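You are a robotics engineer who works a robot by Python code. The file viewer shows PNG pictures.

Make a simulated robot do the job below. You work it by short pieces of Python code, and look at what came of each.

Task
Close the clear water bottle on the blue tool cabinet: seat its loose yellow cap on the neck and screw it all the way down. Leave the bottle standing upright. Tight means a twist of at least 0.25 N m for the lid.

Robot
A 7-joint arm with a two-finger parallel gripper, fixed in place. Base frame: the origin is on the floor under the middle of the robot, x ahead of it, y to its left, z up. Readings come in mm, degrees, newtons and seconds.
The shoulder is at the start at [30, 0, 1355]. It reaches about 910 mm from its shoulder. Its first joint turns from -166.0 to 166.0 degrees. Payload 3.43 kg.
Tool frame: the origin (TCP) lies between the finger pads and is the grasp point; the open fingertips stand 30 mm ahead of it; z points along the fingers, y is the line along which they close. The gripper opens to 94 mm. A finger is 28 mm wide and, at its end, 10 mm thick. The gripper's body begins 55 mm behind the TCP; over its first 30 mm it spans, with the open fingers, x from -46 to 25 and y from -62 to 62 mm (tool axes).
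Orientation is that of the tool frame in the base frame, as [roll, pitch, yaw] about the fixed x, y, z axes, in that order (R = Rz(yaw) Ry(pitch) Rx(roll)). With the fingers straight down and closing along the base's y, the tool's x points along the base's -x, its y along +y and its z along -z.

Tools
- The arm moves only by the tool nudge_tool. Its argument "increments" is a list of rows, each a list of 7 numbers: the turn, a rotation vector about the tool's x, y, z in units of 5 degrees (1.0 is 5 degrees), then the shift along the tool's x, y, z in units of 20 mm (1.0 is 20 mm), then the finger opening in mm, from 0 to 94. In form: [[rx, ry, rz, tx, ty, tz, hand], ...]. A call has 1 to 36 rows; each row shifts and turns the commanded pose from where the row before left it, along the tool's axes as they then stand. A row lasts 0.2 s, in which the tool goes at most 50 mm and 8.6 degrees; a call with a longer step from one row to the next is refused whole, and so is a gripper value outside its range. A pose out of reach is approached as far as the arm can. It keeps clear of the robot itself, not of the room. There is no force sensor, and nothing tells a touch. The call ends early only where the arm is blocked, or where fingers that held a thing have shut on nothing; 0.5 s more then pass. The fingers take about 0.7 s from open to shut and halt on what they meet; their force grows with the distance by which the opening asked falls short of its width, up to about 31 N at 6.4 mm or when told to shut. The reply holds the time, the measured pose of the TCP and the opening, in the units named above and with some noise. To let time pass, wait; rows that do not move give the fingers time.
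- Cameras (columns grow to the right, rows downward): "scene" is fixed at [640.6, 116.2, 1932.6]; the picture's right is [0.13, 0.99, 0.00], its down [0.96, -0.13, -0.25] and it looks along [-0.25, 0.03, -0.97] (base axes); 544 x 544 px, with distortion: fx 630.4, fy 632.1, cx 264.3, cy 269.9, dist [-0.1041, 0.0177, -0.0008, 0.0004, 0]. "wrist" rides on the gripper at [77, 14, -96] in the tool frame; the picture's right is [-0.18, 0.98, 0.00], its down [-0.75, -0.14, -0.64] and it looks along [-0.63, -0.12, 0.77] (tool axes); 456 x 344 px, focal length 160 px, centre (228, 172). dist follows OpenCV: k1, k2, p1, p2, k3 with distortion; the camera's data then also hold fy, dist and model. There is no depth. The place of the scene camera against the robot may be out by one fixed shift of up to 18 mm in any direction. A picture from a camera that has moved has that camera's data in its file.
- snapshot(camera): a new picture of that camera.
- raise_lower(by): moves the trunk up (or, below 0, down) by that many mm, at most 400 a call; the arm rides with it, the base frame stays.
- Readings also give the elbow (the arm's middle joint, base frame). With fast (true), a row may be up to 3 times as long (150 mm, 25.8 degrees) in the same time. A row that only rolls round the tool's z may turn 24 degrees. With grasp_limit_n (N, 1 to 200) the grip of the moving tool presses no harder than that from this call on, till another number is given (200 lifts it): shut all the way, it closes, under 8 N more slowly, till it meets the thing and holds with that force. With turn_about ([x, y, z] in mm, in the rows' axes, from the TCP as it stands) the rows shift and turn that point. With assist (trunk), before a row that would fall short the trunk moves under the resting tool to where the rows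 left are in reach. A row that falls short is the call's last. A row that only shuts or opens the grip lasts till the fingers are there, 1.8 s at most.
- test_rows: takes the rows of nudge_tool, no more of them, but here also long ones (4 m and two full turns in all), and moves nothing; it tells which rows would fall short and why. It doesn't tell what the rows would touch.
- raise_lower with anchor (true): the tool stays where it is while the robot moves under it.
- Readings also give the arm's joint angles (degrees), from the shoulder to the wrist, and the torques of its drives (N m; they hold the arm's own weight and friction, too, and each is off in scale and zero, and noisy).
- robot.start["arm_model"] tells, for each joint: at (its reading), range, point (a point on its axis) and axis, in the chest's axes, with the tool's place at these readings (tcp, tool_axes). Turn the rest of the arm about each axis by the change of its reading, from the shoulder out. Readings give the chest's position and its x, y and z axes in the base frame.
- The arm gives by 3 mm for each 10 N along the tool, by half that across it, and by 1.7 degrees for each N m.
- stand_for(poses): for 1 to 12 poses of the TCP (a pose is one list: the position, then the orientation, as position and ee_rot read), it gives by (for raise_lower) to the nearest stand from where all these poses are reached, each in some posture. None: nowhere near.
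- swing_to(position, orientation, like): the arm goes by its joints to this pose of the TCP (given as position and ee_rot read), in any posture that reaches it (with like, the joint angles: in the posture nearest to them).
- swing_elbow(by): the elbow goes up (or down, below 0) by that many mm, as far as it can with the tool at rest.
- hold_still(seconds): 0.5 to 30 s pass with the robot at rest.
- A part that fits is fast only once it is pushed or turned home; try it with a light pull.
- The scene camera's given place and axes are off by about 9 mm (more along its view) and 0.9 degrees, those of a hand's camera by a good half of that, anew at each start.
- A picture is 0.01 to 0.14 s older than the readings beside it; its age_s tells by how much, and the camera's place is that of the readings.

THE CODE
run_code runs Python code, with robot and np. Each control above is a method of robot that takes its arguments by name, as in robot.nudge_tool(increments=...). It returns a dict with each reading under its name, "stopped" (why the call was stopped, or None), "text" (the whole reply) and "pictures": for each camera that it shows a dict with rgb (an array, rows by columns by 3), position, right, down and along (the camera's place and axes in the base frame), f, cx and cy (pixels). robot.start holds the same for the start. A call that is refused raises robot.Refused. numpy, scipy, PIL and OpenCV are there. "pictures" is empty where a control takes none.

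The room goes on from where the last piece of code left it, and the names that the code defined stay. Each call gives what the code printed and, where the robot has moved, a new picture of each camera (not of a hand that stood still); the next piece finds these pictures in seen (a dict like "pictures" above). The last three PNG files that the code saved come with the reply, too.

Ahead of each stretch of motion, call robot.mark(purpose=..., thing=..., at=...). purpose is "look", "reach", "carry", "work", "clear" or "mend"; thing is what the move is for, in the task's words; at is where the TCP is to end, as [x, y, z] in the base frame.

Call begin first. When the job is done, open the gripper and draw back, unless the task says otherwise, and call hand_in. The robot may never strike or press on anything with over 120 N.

Request:
begin()

```text
The code runs in /workdir/runs/start0.
t: 0.0
position: [323.6, 314.5, 1401.2]
ee_rot: [-180.0, 0.0, -180.0]
opening: 94.2
joint angles: [-44.8, 11.0, 2.4, 102.3, -0.5, 66.7, 47.4]
joint torques: [1.67, -13.96, 1.27, -8.89, 0.02, -0.03, 0.15]
elbow: [104.4, 75.3, 1706.6]
trunk travel left (down, up): [-364.0, 226.0]
chest position: [1.1, 0.7, 1355.2]
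chest axes: [[1.0, 0.0004, -0.0001], [-0.0004, 1.0, -0.0001], [0.0001, 0.0001, 1.0]]
at 0 s; pictures: scene, wrist
```

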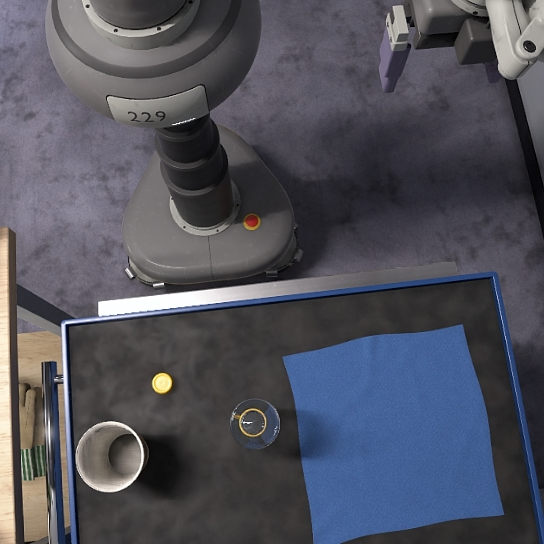

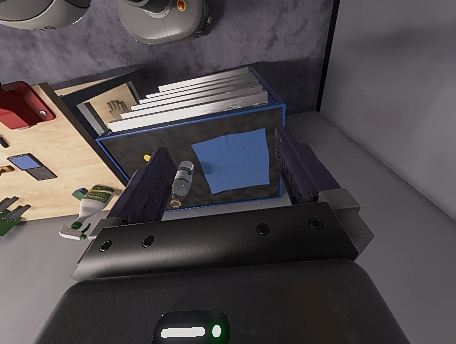

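```python
from PIL import Image
import cv2
s=robot.start
print({k:v for k,v in s.items() if k not in('pictures',)})
for n,p in s['pictures'].items():
    print(n,{k:v for k,v in p.items() if k!='rgb'})
im=Image.fromarray(s['pictures']['scene']['rgb'])
im.crop((130,340,330,500)).resize((1200,960),Image.BICUBIC).save('a.png')
im=Image.fromarray(s['pictures']['wrist']['rgb'])
im.crop((120,120,240,230)).resize((1080,990),Image.BICUBIC).save('b.png')
```

```text
{'stopped': None, 'text': 't: 0.0\nposition: [323.6, 314.5, 1401.2]\nee_rot: [-180.0, 0.0, -180.0]\nopening: 94.2\njoint angles: [-44.8, 11.0, 2.4, 102.3, -0.5, 66.7, 47.4]\njoint torques: [1.67, -13.96, 1.27, -8.89, 0.02, -0.03, 0.15]\nelbow: [104.4, 75.3, 1706.6]\ntrunk travel left (down, up): [-364.0, 226.0]\nchest position: [1.1, 0.7, 1355.2]\nchest axes: [[1.0, 0.0004, -0.0001], [-0.0004, 1.0, -0.0001], [0.0001, 0.0001, 1.0]]', 't': 0.0, 'position': [323.6, 314.5, 1401.2], 'ee_rot': [-180.0, 0.0, -180.0], 'opening': 94.2, 'joint angles': [-44.8, 11.0, 2.4, 102.3, -0.5, 66.7, 47.4], 'joint torques': [1.67, -13.96, 1.27, -8.89, 0.02, -0.03, 0.15], 'elbow': [104.4, 75.3, 1706.6], 'trunk travel left (down, up)': [-364.0, 226.0], 'chest position': [1.1, 0.7, 1355.2], 'chest axes': [[1.0, 0.0004, -0.0001], [-0.0004, 1.0, -0.0001], [0.0001, 0.0001, 1.0]], 'arm_model': {'at': [-44.84, 11.02, 2.39, 102.25, -0.5, 66.74, 47.37], 'range': [[-164.0, 164.0], [-84.0, 118.0], [-147.0, 147.0], [2.0, 147.0], [-164.0, 164.0], [-115.0, 115.0], [-172.0, 172.0]], 'point': [[29.8, -0.1, -165.4], [29.8, -0.2, 0.2], [44.6, 14.6, 107.4], [104.1, 75.9, 350.4], [181.2, 159.3, 342.4], [323.4, 313.8, 252.2], [323.4, 313.8, 182.2]], 'axis': [[0.0001, 0.0001, -1.0], [-0.7051, 0.7091, 0.0], [0.1354, 0.1347, 0.9816], [-0.7336, 0.6796, 0.008], [0.6221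, 0.6761, -0.3948], [-0.7359, 0.6771, 0.0], [0.0001, 0.0001, -1.0]], 'slides': [False, False, False, False, False, False, False], 'tcp': [323.4, 313.8, 47.2], 'tool_axes': [[-1.0, -0.0003, -0.0001], [-0.0003, 1.0, 0.0001], [0.0001, 0.0001, -1.0]]}}
scene {'position': array([ 640.6,  116.2, 1932.6]), 'right': array([0.1301, 0.9915, 0.    ]), 'down': array([ 0.9595, -0.1259, -0.2521]), 'along': array([-0.25  ,  0.0328, -0.9677]), 'f': 630.4, 'cx': 264.3, 'cy': 269.9, 'fy': 632.1, 'dist': array([-0.1041,  0.0177, -0.0008,  0.0004,  0.    ]), 'model': 'radial', 'age_s': 0.106}
wrist {'position': array([ 247. ,  328.2, 1497.4]), 'right': array([ 1.831e-01,  9.831e-01, -1.000e-04]), 'down': array([ 0.7552, -0.1406,  0.6403]), 'along': array([ 0.6295, -0.1172, -0.7682]), 'f': 159.8, 'cx': 228.0, 'cy': 172.0, 'age_s': 0.127}
at 0 s; pictures: a.png, b.png
```

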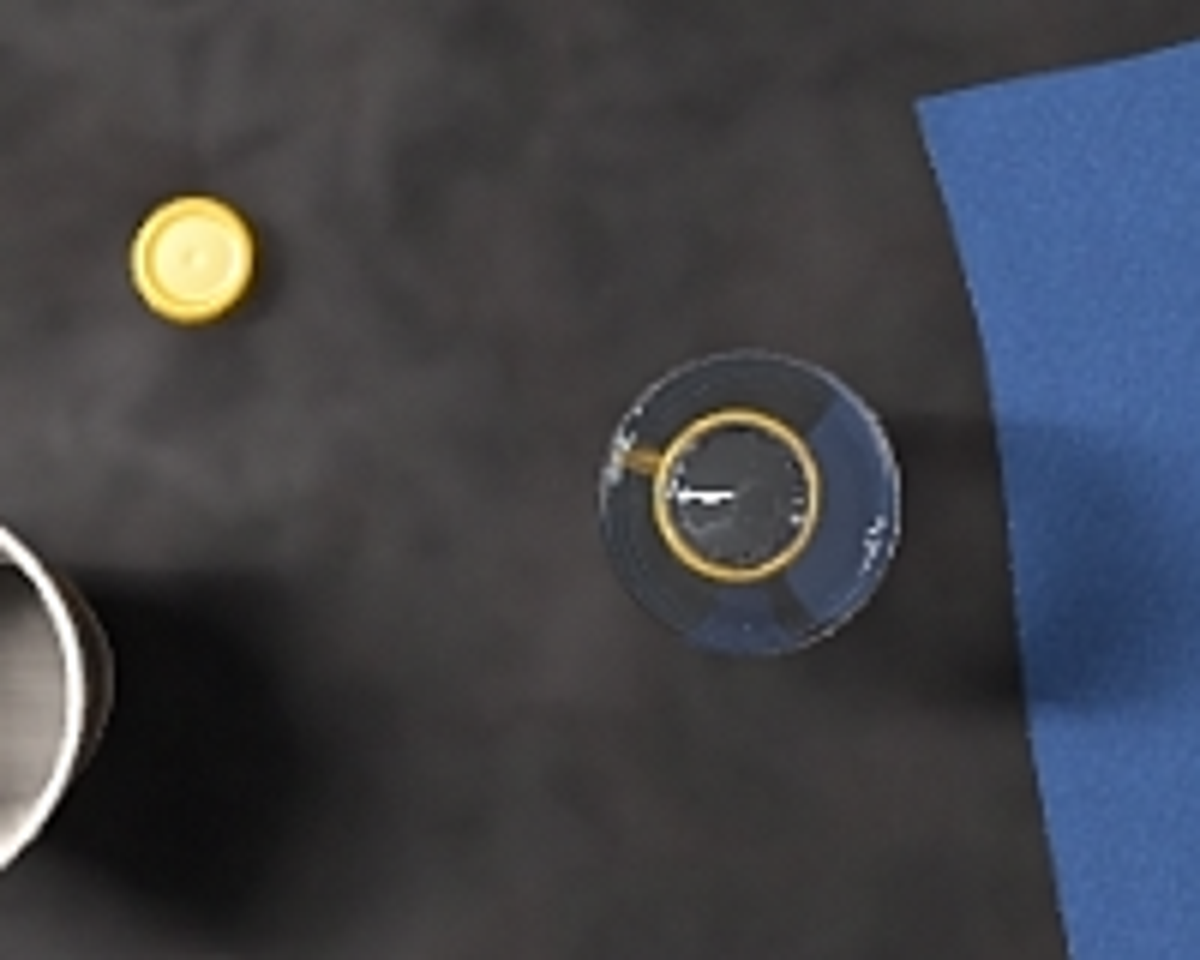

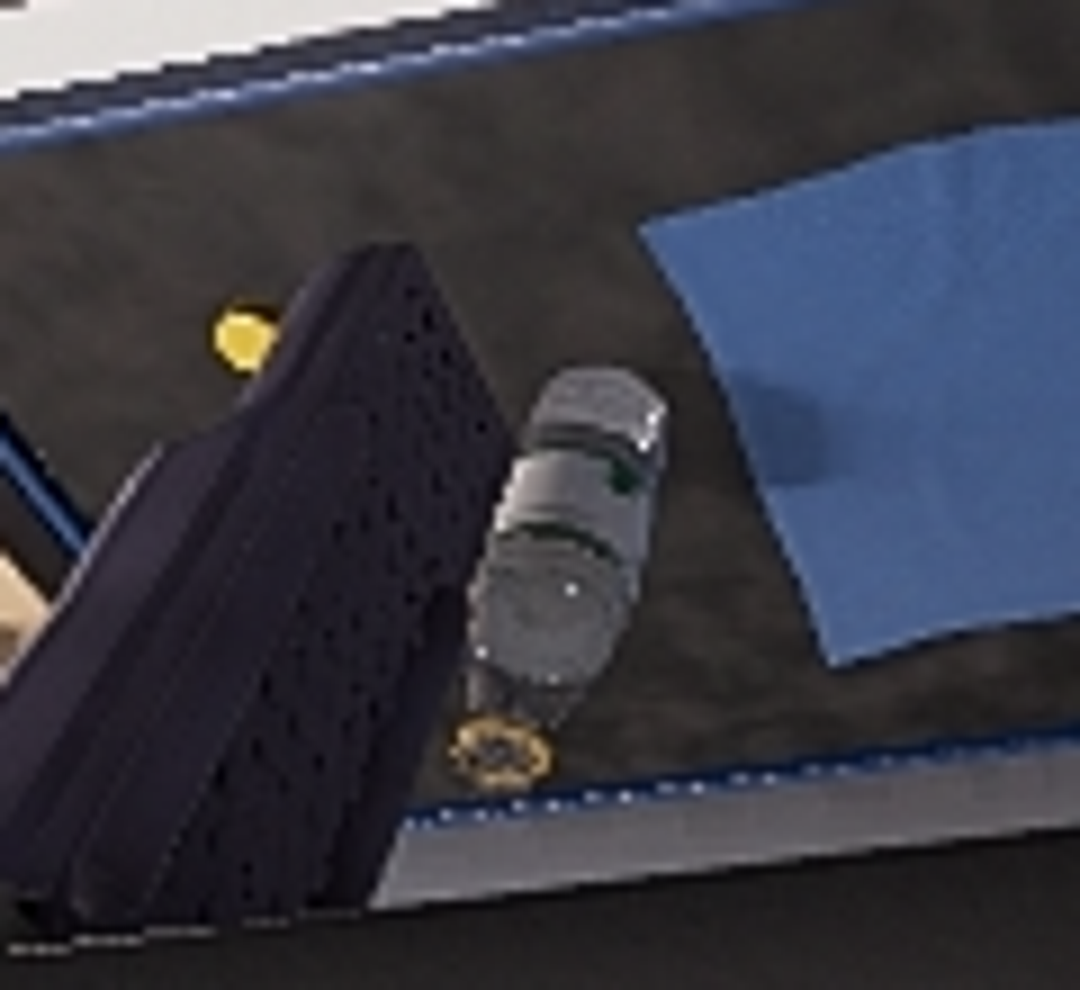

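```python
from scipy.spatial.transform import Rotation as Rot
def ray(p,u,v):
    if 'dist' in p:
        K=np.array([[p['f'],0,p['cx']],[0,p['fy'],p['cy']],[0,0,1]])
        x,y=cv2.undistortPoints(np.array([[[u,v]]],float),K,np.array(p['dist']))[0,0]
    else:
        x=(u-p['cx'])/p['f'];y=(v-p['cy'])/p['f']
    d=x*np.array(p['right'])+y*np.array(p['down'])+np.array(p['along'])
    return np.array(p['position'],float),d/np.linalg.norm(d)
def proj(p,X):
    X=np.atleast_2d(X)-p['position']
    c=np.stack([X@p['right'],X@p['down'],X@p['along']],1)
    if 'dist' in p:
        K=np.array([[p['f'],0,p['cx']],[0,p['fy'],p['cy']],[0,0,1]])
        return cv2.projectPoints(c,np.zeros(3),np.zeros(3),K,np.array(p['dist']))[0][:,0]
    return np.stack([p['cx']+p['f']*c[:,0]/c[:,2],p['cy']+p['f']*c[:,1]/c[:,2]],1)
def tri(rs):
    A=np.zeros((3,3));b=np.zeros(3)
    for o,d in rs:
        M=np.eye(3)-np.outer(d,d);A+=M;b+=M@o
    X=np.linalg.solve(A,b)
    return X.round(1),[round(float(np.linalg.norm(np.cross(X-o,d))),1) for o,d in rs]
def atz(r,z):
    o,d=r;return o+d*(z-o[2])/d[2]
S0=s['pictures']['scene'];W0=s['pictures']['wrist']
def A(x,y):return 130+(x+.5)/6-.5,340+(y+.5)/6-.5
def B(x,y):return 120+(x+.5)/9-.5,120+(y+.5)/9-.5
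for n,a,b in[('cap',A(193,260),B(246,340)),('ring',A(735,496),B(500,752)),('cloth1',A(916,101),B(638,228)),('cl2',(463,325),(265.5,128.5)),('cl3',(504,516),(270,183.5)),('corner',(496,273),(286,103)),('corner2',(63,322),(96,138))]:
    print(n,tri([ray(S0,*a),ray(W0,*b)]))
print(ray(S0,*A(735,496)))
Image.fromarray(S0['rgb']).resize((1088,1088),Image.BICUBIC).save('a.png')
Image.fromarray(W0['rgb']).resize((1368,1032),Image.BICUBIC).save('b.png')
```

```text
cap (array([541.3, -34.3, 987.4]), [11.0, 11.0])
ring (array([ 620.6,   95. , 1166.2]), [10.0, 10.0])
cloth1 (array([524.6, 147.3, 979.2]), [12.7, 12.7])
cl2 (array([516.1, 429.1, 967.4]), [16.1, 16.1])
cl3 (array([808.7, 441.8, 951. ]), [14.7, 14.7])
corner (array([441.6, 499.2, 964. ]), [17.4, 17.4])
corner2 (array([ 431.5, -174.7,  984.8]), [7.4, 7.4])
(array([ 640.6,  116.2, 1932.6]), array([-0.01915943, -0.01662803, -0.99967816]))
at 0 s; pictures: a.png, b.png
```

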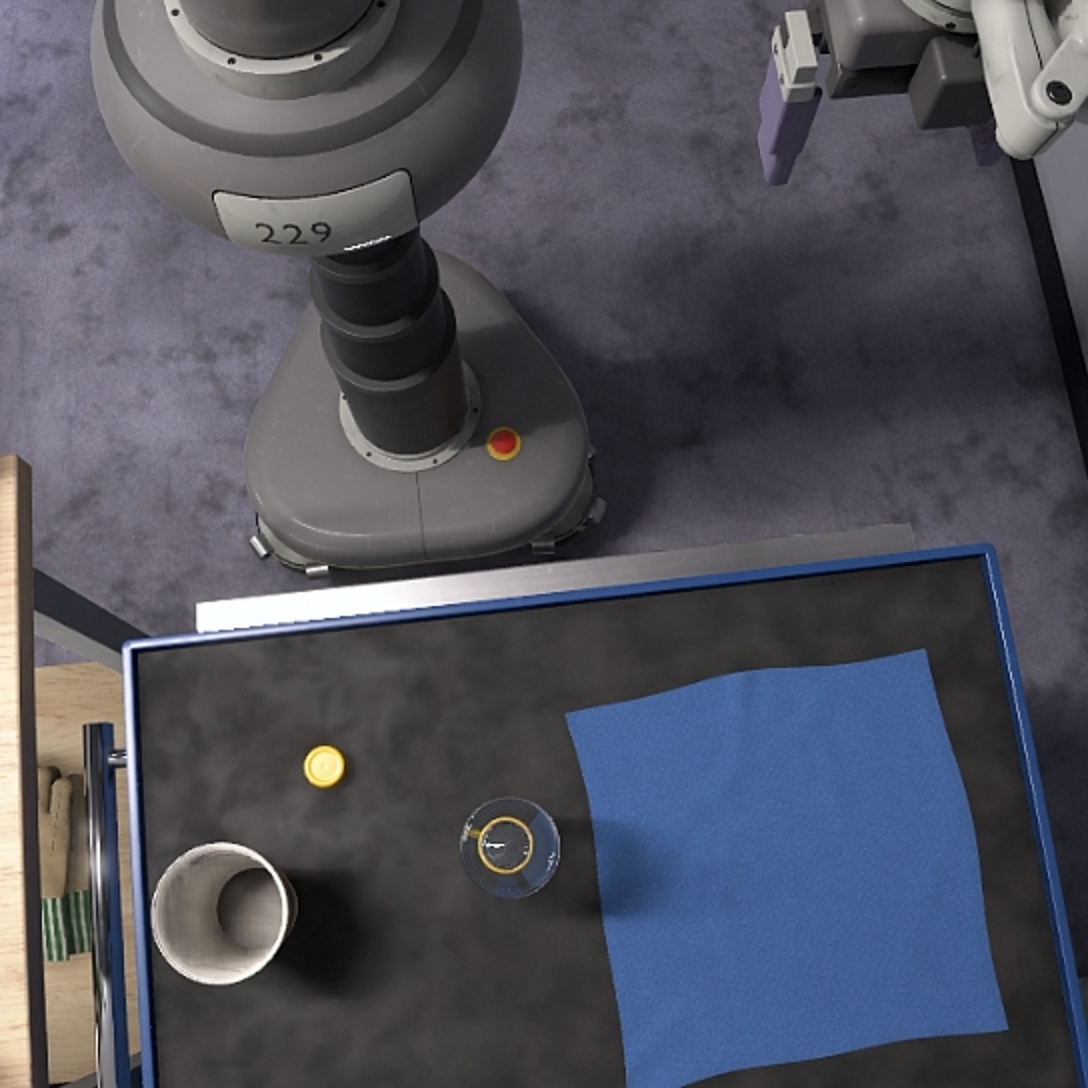

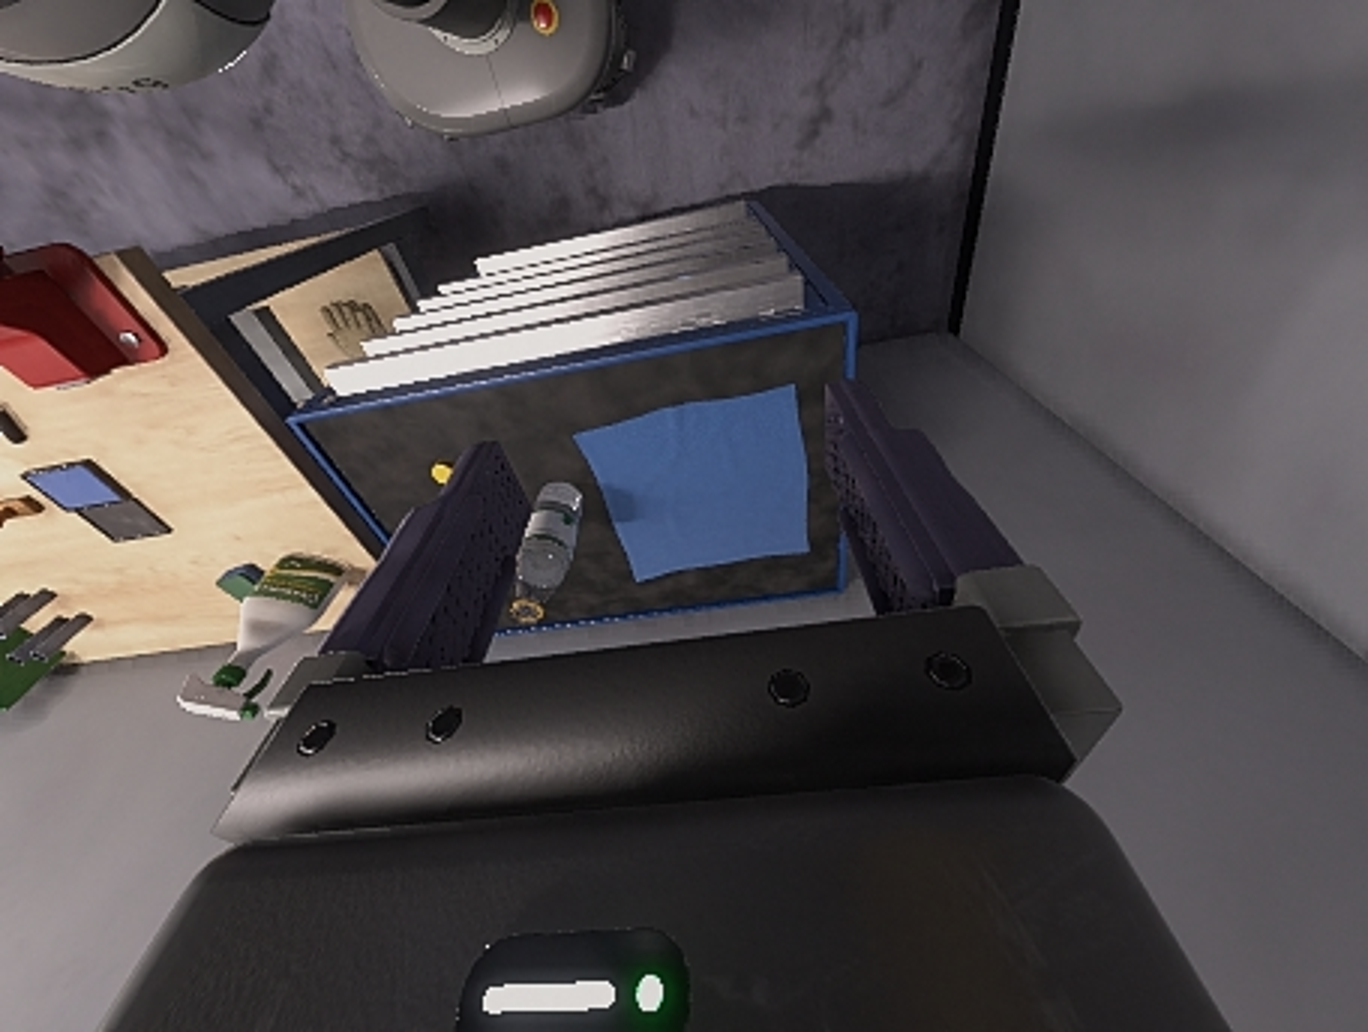

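```python
def Rm(e): return Rot.from_euler('xyz',e,degrees=True).as_matrix()
def down(cw=0):  # fingers down, turned cw degrees clockwise (from above) from the start attitude
    return np.diag([-1.,1,-1])@Rot.from_euler('z',cw,degrees=True).as_matrix()
cmd={'p':np.array(s['position']),'R':Rm(s['ee_rot']),'h':94.}
views=[('start',s,W0)]
last=s
def rows_for(poses,p=None,R=None):
    p=cmd['p'].copy() if p is None else p; R=cmd['R'].copy() if R is None else R
    rows=[]
    for q,Q,h in poses:
        rv=Rot.from_matrix(R.T@Q).as_rotvec(degrees=True)/5
        t=R.T@(np.array(q)-p)/20
        rows.append([*map(float,rv),*map(float,t),float(h)]);p=np.array(q,float);R=Q
    return rows
def show(r):
    print({k:r[k] for k in('t','position','ee_rot','opening','joint angles','joint torques','chest position','stopped')})
def run(poses,**kw):
    global last
    r=robot.nudge_tool(increments=rows_for(poses),**kw)
    cmd['p']=np.array(poses[-1][0],float);cmd['R']=poses[-1][1];cmd['h']=poses[-1][2]
    last=r;show(r);return r
def ease(t): return .5-.5*np.cos(np.pi*t)
def line(p,R=None,h=None,n=8):
    R=cmd['R'] if R is None else R;h=cmd['h'] if h is None else h
    rv=Rot.from_matrix(cmd['R'].T@R).as_rotvec()
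    return [(cmd['p']+(np.array(p)-cmd['p'])*e,cmd['R']@Rot.from_rotvec(rv*e).as_matrix(),cmd['h']+(h-cmd['h'])*e) for e in ease(np.arange(1,n+1)/n)]
def avg(cam,n=6):
    ps=[robot.snapshot(camera=cam) for _ in range(n)]
    p=dict(ps[-1]['pictures'][cam])
    p['rgb']=np.mean([q['pictures'][cam]['rgb'] for q in ps],0).round().astype(np.uint8)
    for k in('position','right','down','along'): p[k]=np.mean([q['pictures'][cam][k] for q in ps],0)
    return p,ps
def crop(p,box,k,name,gain=1.):
    a=np.clip(255*(p['rgb']/255.)**(1/gain),0,255).astype(np.uint8)
    im=Image.fromarray(a).crop(box);im.resize((im.width*k,im.height*k),Image.BICUBIC).save(name)
Sa,ps=avg('scene');Wa,ps=avg('wrist');print(ps[-1]['text'])
robot.mark(purpose='reach',thing='yellow cap',at=[541,-34,1005])
r=run(line([500,75,1290],down(0),n=10))
W1,ps1=avg('wrist')
crop(W1,(120,90,300,230),6,'a.png',1.3)
```

```text
taken
{'t': 2.6, 'position': [500.6, 73.4, 1287.8], 'ee_rot': [-180.0, -0.1, -179.9], 'opening': 94.2, 'joint angles': [-14.9, 25.1, -7.7, 102.8, 4.2, 52.4, 5.3], 'joint torques': [2.0, -17.76, 0.39, -7.76, -0.06, -0.08, 0.11], 'chest position': [1.2, 0.6, 1355.2], 'stopped': None}
at 3 s; pictures: scene, wrist, a.png
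```

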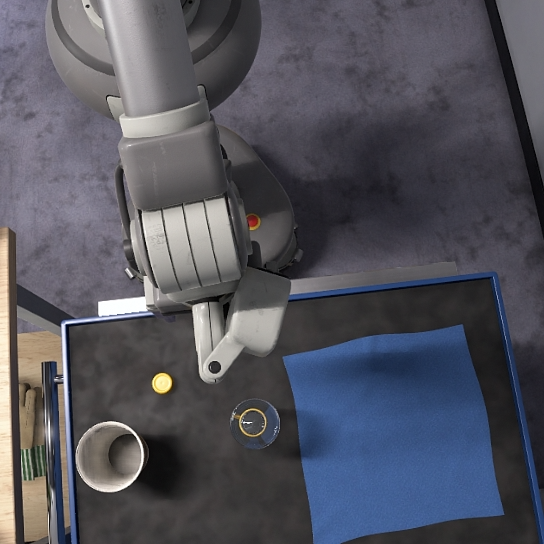

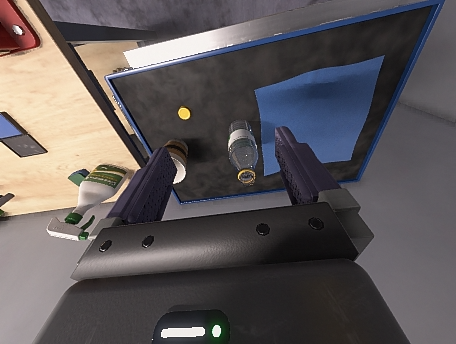

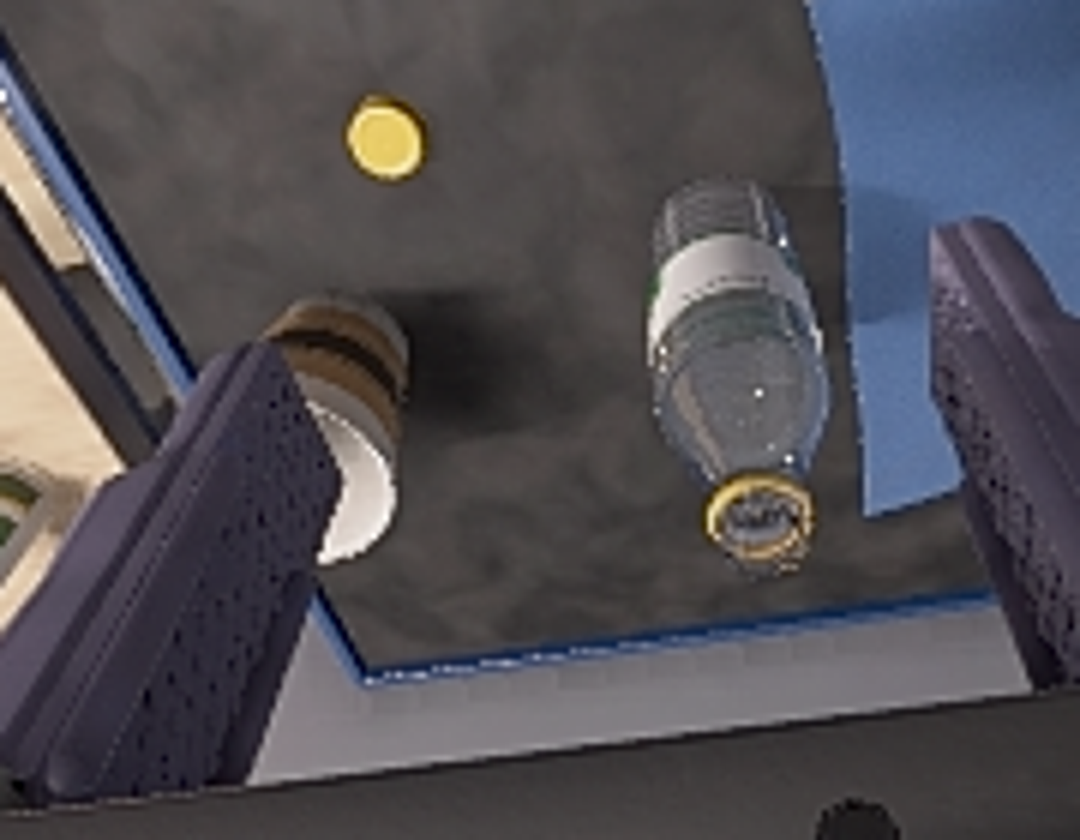

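```python
print(ps1[-1].keys(), [q['pictures']['wrist']['position'] for q in ps1])
def C(x,y):return 120+(x+.5)/6-.5,90+(y+.5)/6-.5
obs={'cap':{'S':A(193,260),'W0':B(247,342),'W1':C(386,141)},
'ring':{'S':A(735,496),'W0':B(500,752),'W1':C(760,518)},
'c1':{'S':A(916,101),'W0':B(638,228),'W1':(254,89.5)},
'c2':{'S':(463,324),'W0':(264.5,128),'W1':(384,55.5)},
'c3':{'S':(504,515),'W0':(269,183.5),'W1':(351,160)},
'c4':{'W0':B(832,668),'W1':C(865,517)},
'k1':{'S':(63,322),'W0':(96,138.5),'W1':(106,76)},
'k2':{'S':(495,274),'W0':(284,104),'W1':(443,0)}}
V={'S':Sa,'W0':Wa,'W1':W1}
def sheet(obs,names,fn,hw=10,k=9):
    out=np.zeros((len(names)*(2*hw+1)*k,len(obs)*(2*hw+1)*k,3),np.uint8)
    for j,(n,o) in enumerate(obs.items()):
        for i,v in enumerate(names):
            if v not in o: continue
            u0,v0=o[v];N=(2*hw+1)*k
            M=np.array([[1/k,0,u0-(N-1)/2/k],[0,1/k,v0-(N-1)/2/k]])
            t=cv2.warpAffine(V[v]['rgb'],M,(N,N),flags=cv2.INTER_CUBIC|cv2.WARP_INVERSE_MAP)
            cv2.drawMarker(t,(N//2,N//2),(255,0,0),cv2.MARKER_CROSS,10,1)
            out[i*N:(i+1)*N,j*N:(j+1)*N]=t
    Image.fromarray(out).save(fn)
sheet(obs,['S','W0','W1'],'a.png')
for n,o in obs.items():
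    print(n,tri([ray(V[k],*o[k]) for k in('W0','W1')]),tri([ray(V[k],*o[k]) for k in o]))
for uv in[(215,382),(290,280),(272,355),(283,335)]:
    print(uv,[atz(ray(Sa,*uv),z).round() for z in(1400,1450,1500)])
```

```text
dict_keys(['stopped', 'text', 'taken', 'pictures']) [array([ 424.5,   88.5, 1383.7]), array([ 424.5,   88.5, 1383.7]), array([ 424.5,   88.5, 1383.7]), array([ 424.5,   88.5, 1383.7]), array([ 424.5,   88.5, 1383.7]), array([ 424.5,   88.5, 1383.7])]
cap (array([544.2, -49.1, 978.2]), [3.1, 3.1]) (array([542.3, -37.4, 988.6]), [13.2, 8.9, 6.2])
ring (array([ 617.4,   85.9, 1166. ]), [1.1, 1.1]) (array([ 621.6,   91.4, 1163.6]), [12.7, 7.7, 5.4])
c1 (array([526.8, 131.8, 965. ]), [1.5, 1.5]) (array([526.6, 141.3, 970.4]), [17.5, 9.0, 9.2])
c2 (array([512.4, 412. , 959.8]), [1.6, 1.6]) (array([516.5, 428. , 952.1]), [21.8, 15.3, 7.1])
c3 (array([788.8, 420.9, 965.3]), [2.4, 2.4]) (array([808. , 438.8, 949.3]), [18.2, 15.8, 2.7])
c4 (array([808.9, 143.9, 963.1]), [1.1, 1.1]) (array([808.9, 143.9, 963.1]), [1.1, 1.1])
k1 (array([ 436.5, -197.4,  967.1]), [3.1, 3.1]) (array([ 434.2, -175. ,  989.3]), [7.5, 7.8, 5.1])
k2 (array([440.8, 476.9, 964.1]), [3.1, 3.1]) (array([444.2, 496.4, 953.1]), [22.0, 17.4, 5.0])
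(215, 382) [array([ 594.,   81., 1400.]), array([ 598.,   84., 1450.]), array([ 602.,   87., 1500.])]
(290, 280) [array([ 515.,  155., 1400.]), array([ 527.,  152., 1450.]), array([ 538.,  148., 1500.])]
(272, 355) [array([ 577.,  131., 1400.]), array([ 583.,  130., 1450.]), array([ 589.,  128., 1500.])]
(283, 335) [array([ 562.,  143., 1400.]), array([ 569.,  140., 1450.]), array([ 577.,  138., 1500.])]
at 3 s; pictures: a.png
```

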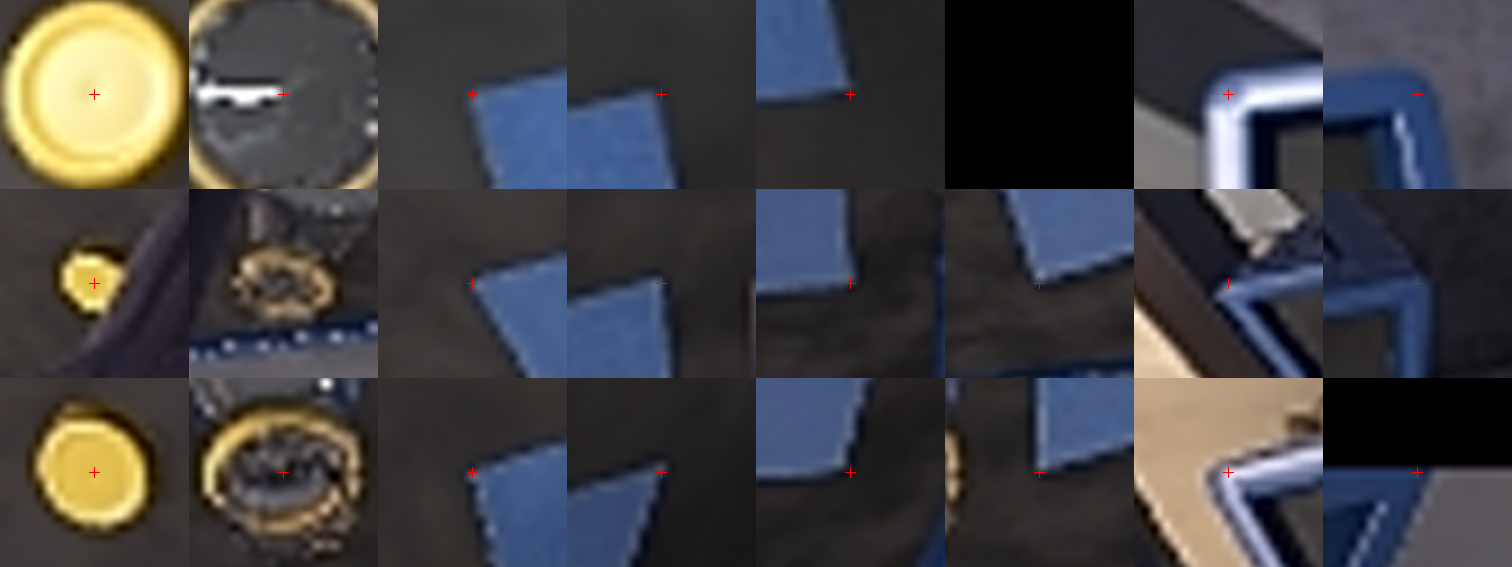

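```python
r1=r
robot.mark(purpose='reach',thing='yellow cap',at=[544,-48,997])
r2=run(line([544,-47,1055],down(0),h=60,n=12))
W2,ps2=avg('wrist')
crop(W2,(160,80,320,220),7,'a.png',1.2)
crop(W2,(0,0,456,344),3,'b.png',1.2)
```

```text
{'t': 5.5, 'position': [545.6, -46.0, 1055.0], 'ee_rot': [-180.0, -0.1, -179.9], 'opening': 60.7, 'joint angles': [2.1, 54.7, -4.2, 95.8, 7.0, 29.8, -10.7], 'joint torques': [1.48, -21.7, 0.41, -5.81, 0.02, -0.11, 0.14], 'chest position': [1.3, 0.5, 1355.2], 'stopped': None}
at 5 s; pictures: scene, wrist, a.png, b.png
```

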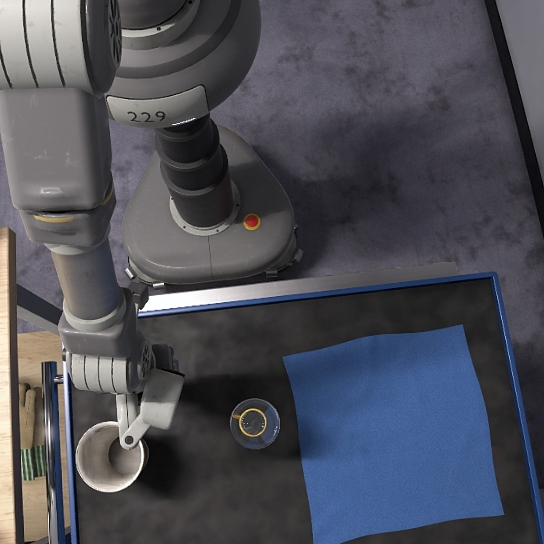

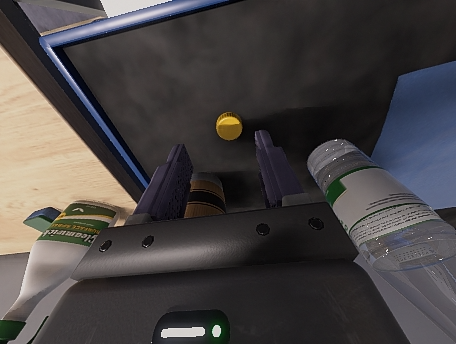

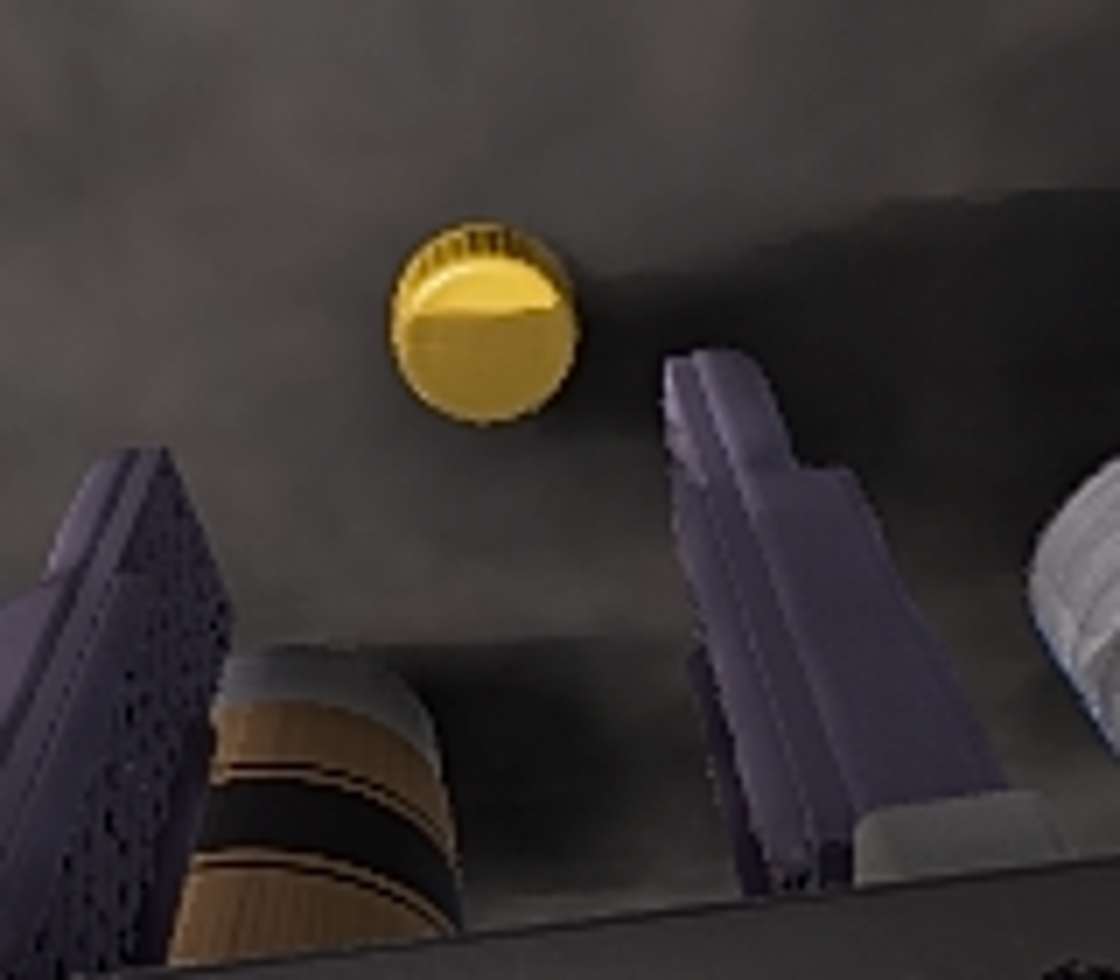

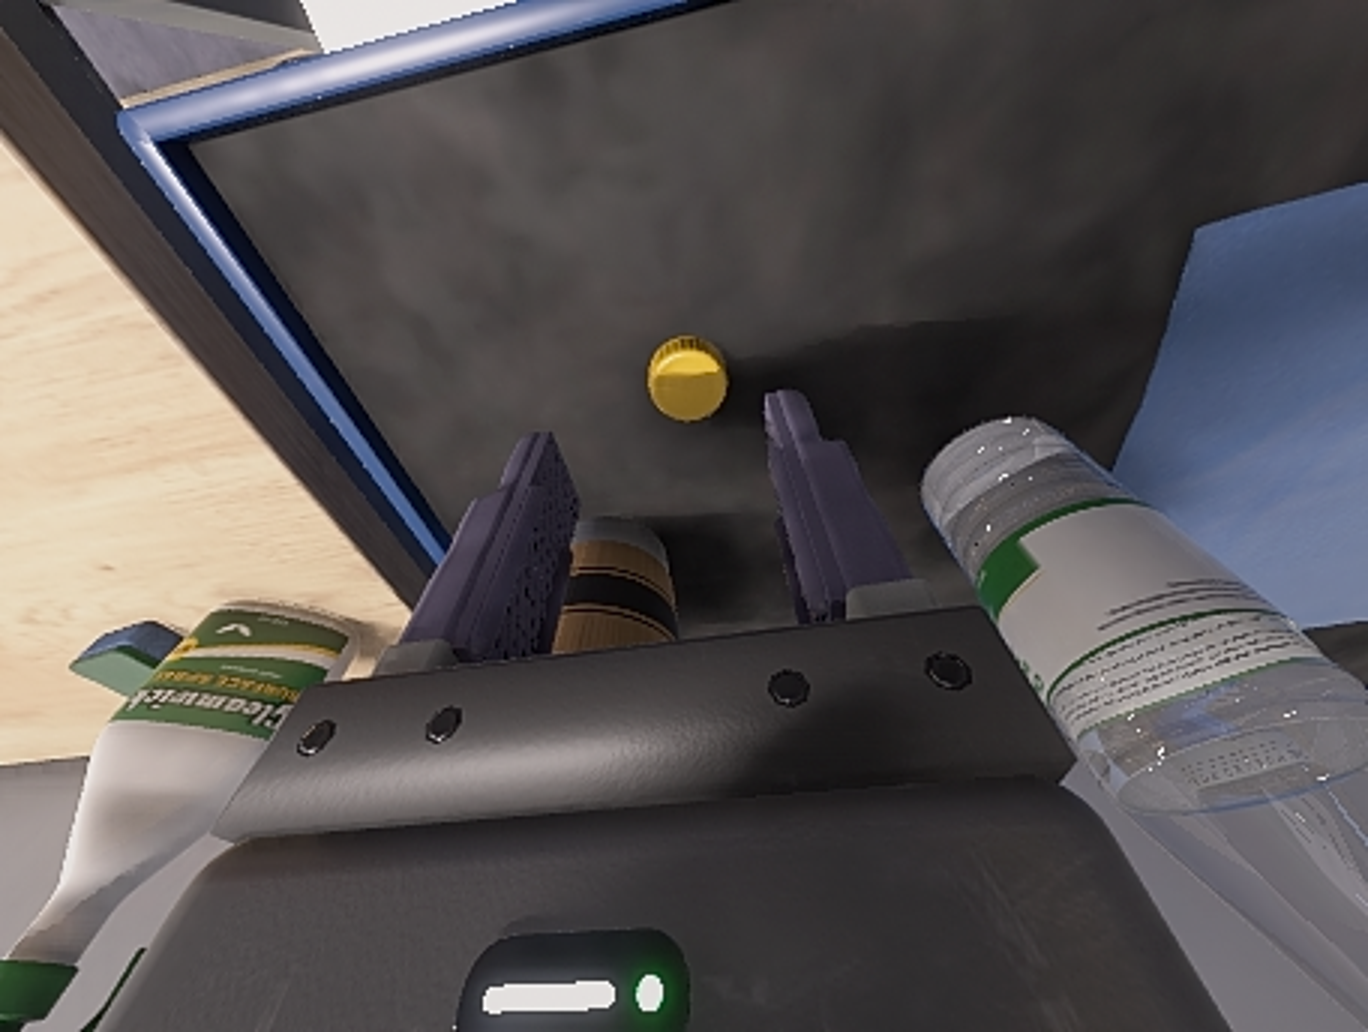

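```python
from scipy.optimize import least_squares
def D(x,y):return 160+(x+.5)/7-.5,80+(y+.5)/7-.5
def E(x,y):return (x+.5)/3-.5,(y+.5)/3-.5
V['W2']=W2
RD={'W0':s,'W1':r1,'W2':r2}
for k in RD:
    R=Rm(RD[k]['ee_rot']);p=V[k]
    print(k,R.T@(p['position']-RD[k]['position']),(R.T@np.stack([p['right'],p['down'],p['along']],1)).round(4).T.tolist())
obs['cap']['W2']=D(485,340);obs['c1']['W2']=E(1196,229)
obs['c2'].update({'S':(462.5,323.7),'W0':(264.8,127.5),'W1':(384.3,54.7)})
obs['c3'].update({'S':(503.8,514.8),'W0':(269.3,183.8),'W1':(350.6,160)})
obs['c1']['W1']=(254,89.2)
obs['k1']={'S':(67.8,326),'W0':(100,141),'W1':(111,79),'W2':E(188,145)}
obs.pop('k2')
fing=[('W2',D(165,448),(14,-30.3,30)),('W2',D(235,612),(-14,-30.3,30)),('W2',D(665,358),(14,30.3,30)),
('W1',C(276,342),(14,-47.1,30)),('W1',C(340,470),(-14,-47.1,30)),('W1',C(930,228),(14,47.1,30)),('W1',C(931,398),(-14,47.1,30))]
for k,uv,X in fing:
    print(np.round(uv,1),proj(V[k],RD[k]['position']+Rm(RD[k]['ee_rot'])@X).round(1))
for n,o in obs.items():
    print(n,tri([ray(V[k],*o[k]) for k in o if k!='S']))
sheet(obs,['S','W0','W1','W2'],'a.png',hw=14,k=7)
```

```text
W0 [ 76.6  13.7 -96.2] [[-0.1831, 0.9831, 0.0001], [-0.7552, -0.1406, -0.6403], [-0.6295, -0.1172, 0.7682]]
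W1 [ 76.24079076  15.23279649 -95.76708065] [[-0.1846, 0.9829, -0.0009], [-0.7524, -0.1419, -0.6432], [-0.6322, -0.1181, 0.7657]]
W2 [ 77.1439296   13.73436957 -96.06550483] [[-0.1856, 0.9826, -0.0002], [-0.753, -0.1424, -0.6424], [-0.6312, -0.119, 0.7664]]
[183.1 143.6] [[192.4 141.4]]
[193.1 167. ] [[201.6 165.9]]
[254.6 130.7] [[261.2 129.5]]
[165.6 146.6] [[172.3 143.8]]
[176.2 167.9] [[183.5 167.9]]
[274.6 127.6] [[279.7 125.2]]
[274.8 155.9] [[279.1 153.3]]
cap (array([542.7, -46.3, 983.2]), [4.0, 2.6, 1.5])
ring (array([ 617.4,   85.9, 1166. ]), [1.1, 1.1])
c1 (array([527.4, 131.7, 964.5]), [1.9, 1.0, 1.5])
c2 (array([511.4, 413.4, 958.2]), [1.5, 1.5])
c3 (array([792.2, 422.4, 962.7]), [1.3, 1.3])
c4 (array([808.9, 143.9, 963.1]), [1.1, 1.1])
k1 (array([ 446.1, -185.7,  969. ]), [4.1, 0.4, 4.3])
at 5 s; pictures: a.png
```

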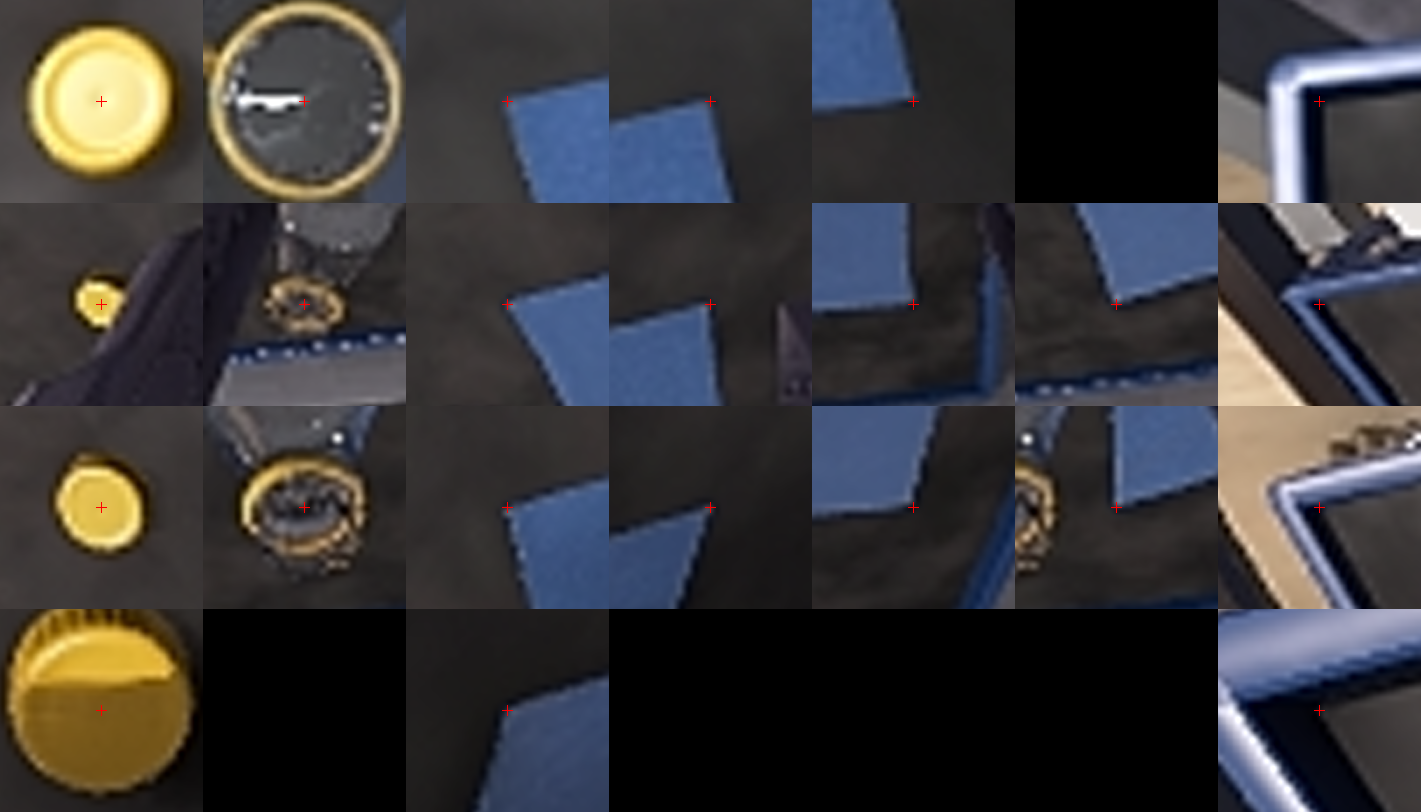

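```python
R0=Rm(s['ee_rot'])
def camR(p):
    M=np.stack([p['right'],p['down'],p['along']],1);U,_,Vt=np.linalg.svd(M);return U@Vt
mt=R0.T@(W0['position']-s['position']);mR=R0.T@camR(W0)
def toolpose(p):
    R=camR(p)@mR.T;return p['position']-R@mt,R
def rv(x):return Rot.from_rotvec(x,degrees=True).as_matrix()
def wcam(p,c,d=np.zeros(6)):
    t,R=toolpose(p);t=t+d[:3];R=R@rv(d[3:])
    q=dict(p);q['position']=t+R@(mt+c[:3]);M=R@mR@rv(c[3:6])
    q['right'],q['down'],q['along']=M.T;q['cx']=227.5;q['cy']=171.5;q['t']=t;q['R']=R;return q
def scam(p,c):
    q=dict(p);q['position']=p['position']+c[:3];M=camR(p)@rv(c[3:6]);q['right'],q['down'],q['along']=M.T;return q
obs['k1']={'S':(65.3,324),'W0':(97.8,139.8),'W1':(108.2,77.5),'W2':E(158,142)}
def BA(obs,fing,flat=('c1','c2','c3','c4')):
    ws=sorted({k for o in obs.values() for k in o if k!='S'});ns=list(obs)
    X0=np.concatenate([np.zeros(15+6*len(ws))]+[tri([ray(V[k],*o[k]) for k in o if k!='S'])[0] for o in obs.values()])
    def un(x):
        cs={k:wcam(V[k],x[:6],x[15+6*i:21+6*i]) for i,k in enumerate(ws)};cs['S']=scam(V['S'],x[6:12])
        return cs,dict(zip(ns,x[15+6*len(ws):].reshape(-1,3)))
    def f(x):
        cs,P=un(x);e=[x[:3]/3.5,x[3:6]/.4,x[6:9]/12,x[9:12]/.7,x[12:15]/[.7,1,.5],x[15:15+6*len(ws)]/np.tile([.5,.5,.5,.08,.08,.08],len(ws))]
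        for n,o in obs.items():
            for k,uv in o.items(): e.append((proj(cs[k],P[n])[0]-uv)/.4)
        for k,uv,X in fing:
            X=np.array(X)+np.sign(X)*x[12:15]
            e.append((proj(cs[k],cs[k]['t']+cs[k]['R']@X)[0]-uv)/.5)
        z=np.array([P[n][2] for n in flat]);e.append((z-z.mean())/.7)
        return np.concatenate(e)
    o=least_squares(f,X0,loss='soft_l1');sd=np.sqrt(np.diag(np.linalg.inv(o.jac.T@o.jac)))
    cs,P=un(o.x);print('cost',o.cost,'w',o.x[:6].round(2),sd[:6].round(2),'s',o.x[6:12].round(2),'f',o.x[12:15].round(2))
    for i,n in enumerate(ns):print(n,P[n].round(1),sd[15+6*len(ws)+3*i:][:3].round(1),{k:(proj(cs[k],P[n])[0]-uv).round(1).tolist() for k,uv in obs[n].items()})
    for k in ws:print(k,cs[k]['t'].round(1),toolpose(V[k])[0].round(1))
    return o.x,cs,P
x,cs,P=BA(obs,fing)
crop(W2,(209,106,249,146),24,'a.png',1.4)
```

```text
cost 15.517068497573312 w [0.17 4.76 1.52 0.04 0.65 0.01] [1.28 0.52 2.04 0.17 0.15 0.21] s [ -5.08   1.08 -18.84  -0.36  -1.02  -1.12] f [-0.37  1.03 -0.05]
cap [551.  -39.4 968.4] [1.6 0.8 2.8] {'S': [-0.0, -0.1], 'W0': [0.7, 0.0], 'W1': [0.1, -0.3], 'W2': [-0.1, 0.2]}
ring [ 624.9   94.7 1159.3] [2.  1.  2.8] {'S': [0.1, -0.0], 'W0': [0.0, 0.1], 'W1': [-0.2, -0.0]}
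c1 [530.  143.8 959.7] [1.6 1.  2.4] {'S': [-0.1, -0.0], 'W0': [0.1, -0.3], 'W1': [0.2, 0.1], 'W2': [-0.0, 0.0]}
c2 [511.6 425.3 959.5] [2.3 1.7 2.5] {'S': [-0.1, 0.0], 'W0': [-0.1, 0.1], 'W1': [0.2, -0.0]}
c3 [796.8 438.9 959.9] [2.9 1.9 2.5] {'S': [0.1, 0.0], 'W0': [0.1, -0.0], 'W1': [-0.4, -0.2]}
c4 [815.2 157.9 959.6] [3.  1.8 2.5] {'W0': [-0.2, 0.1], 'W1': [0.1, -0.1]}
k1 [ 446.4 -183.3  964.5] [1.5 1.8 3. ] {'S': [0.0, 0.1], 'W0': [-0.1, 0.0], 'W1': [-0.3, 0.7], 'W2': [0.1, -0.2]}
W0 [ 323.7  314.6 1401.2] [ 323.6  314.5 1401.2]
W1 [ 501.3   74.8 1287.7] [ 501.3   74.8 1287.7]
W2 [ 545.2  -46.2 1055. ] [ 545.3  -46.2 1055.1]
at 5 s; pictures: a.png
```

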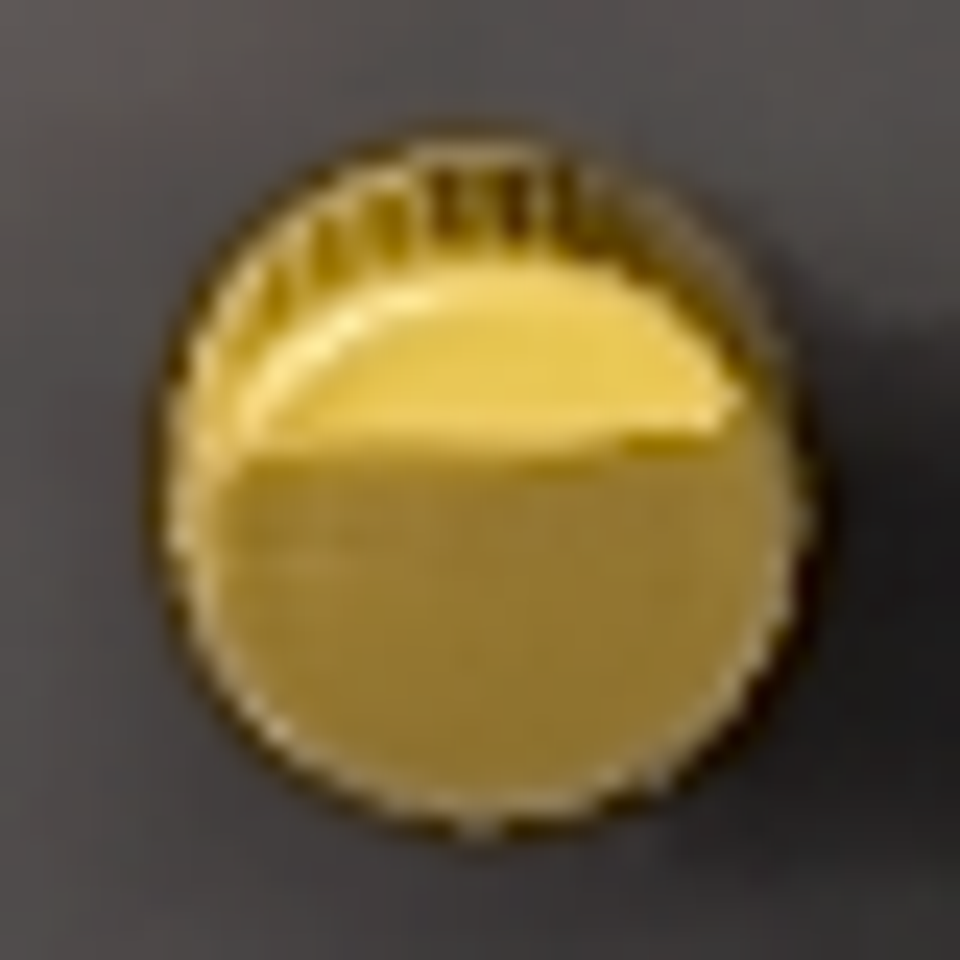

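```python
robot.mark(purpose='reach',thing='yellow cap',at=[551,-39,990])
r3=run(line([549.8,-40.2,999],down(0),h=46,n=6))
W3,ps3=avg('wrist');V['W3']=W3
c3=wcam(W3,x[:6]);print(c3['t'],proj(c3,P['cap']),proj(c3,P['c1']),proj(c3,P['k1']))
crop(W3,(175,110,275,190),12,'a.png',1.6)
crop(W3,(0,0,456,344),3,'b.png',1.2)
```

```text
{'t': 7.1, 'position': [549.5, -41.2, 999.8], 'ee_rot': [180.0, -0.3, -180.0], 'opening': 46.5, 'joint angles': [1.9, 62.7, -3.7, 91.2, 7.3, 26.5, -10.2], 'joint torques': [1.36, -22.5, 0.69, -5.59, 0.08, -0.08, 0.15], 'chest position': [1.4, 0.4, 1355.2], 'stopped': None}
[548.78245883 -40.59080169 996.84013402] [[222.97767213 153.37471625]] [[456.63363453  86.81533995]] [[-38.07020795  45.21070415]]
at 7 s; pictures: scene, wrist, a.png, b.png
```

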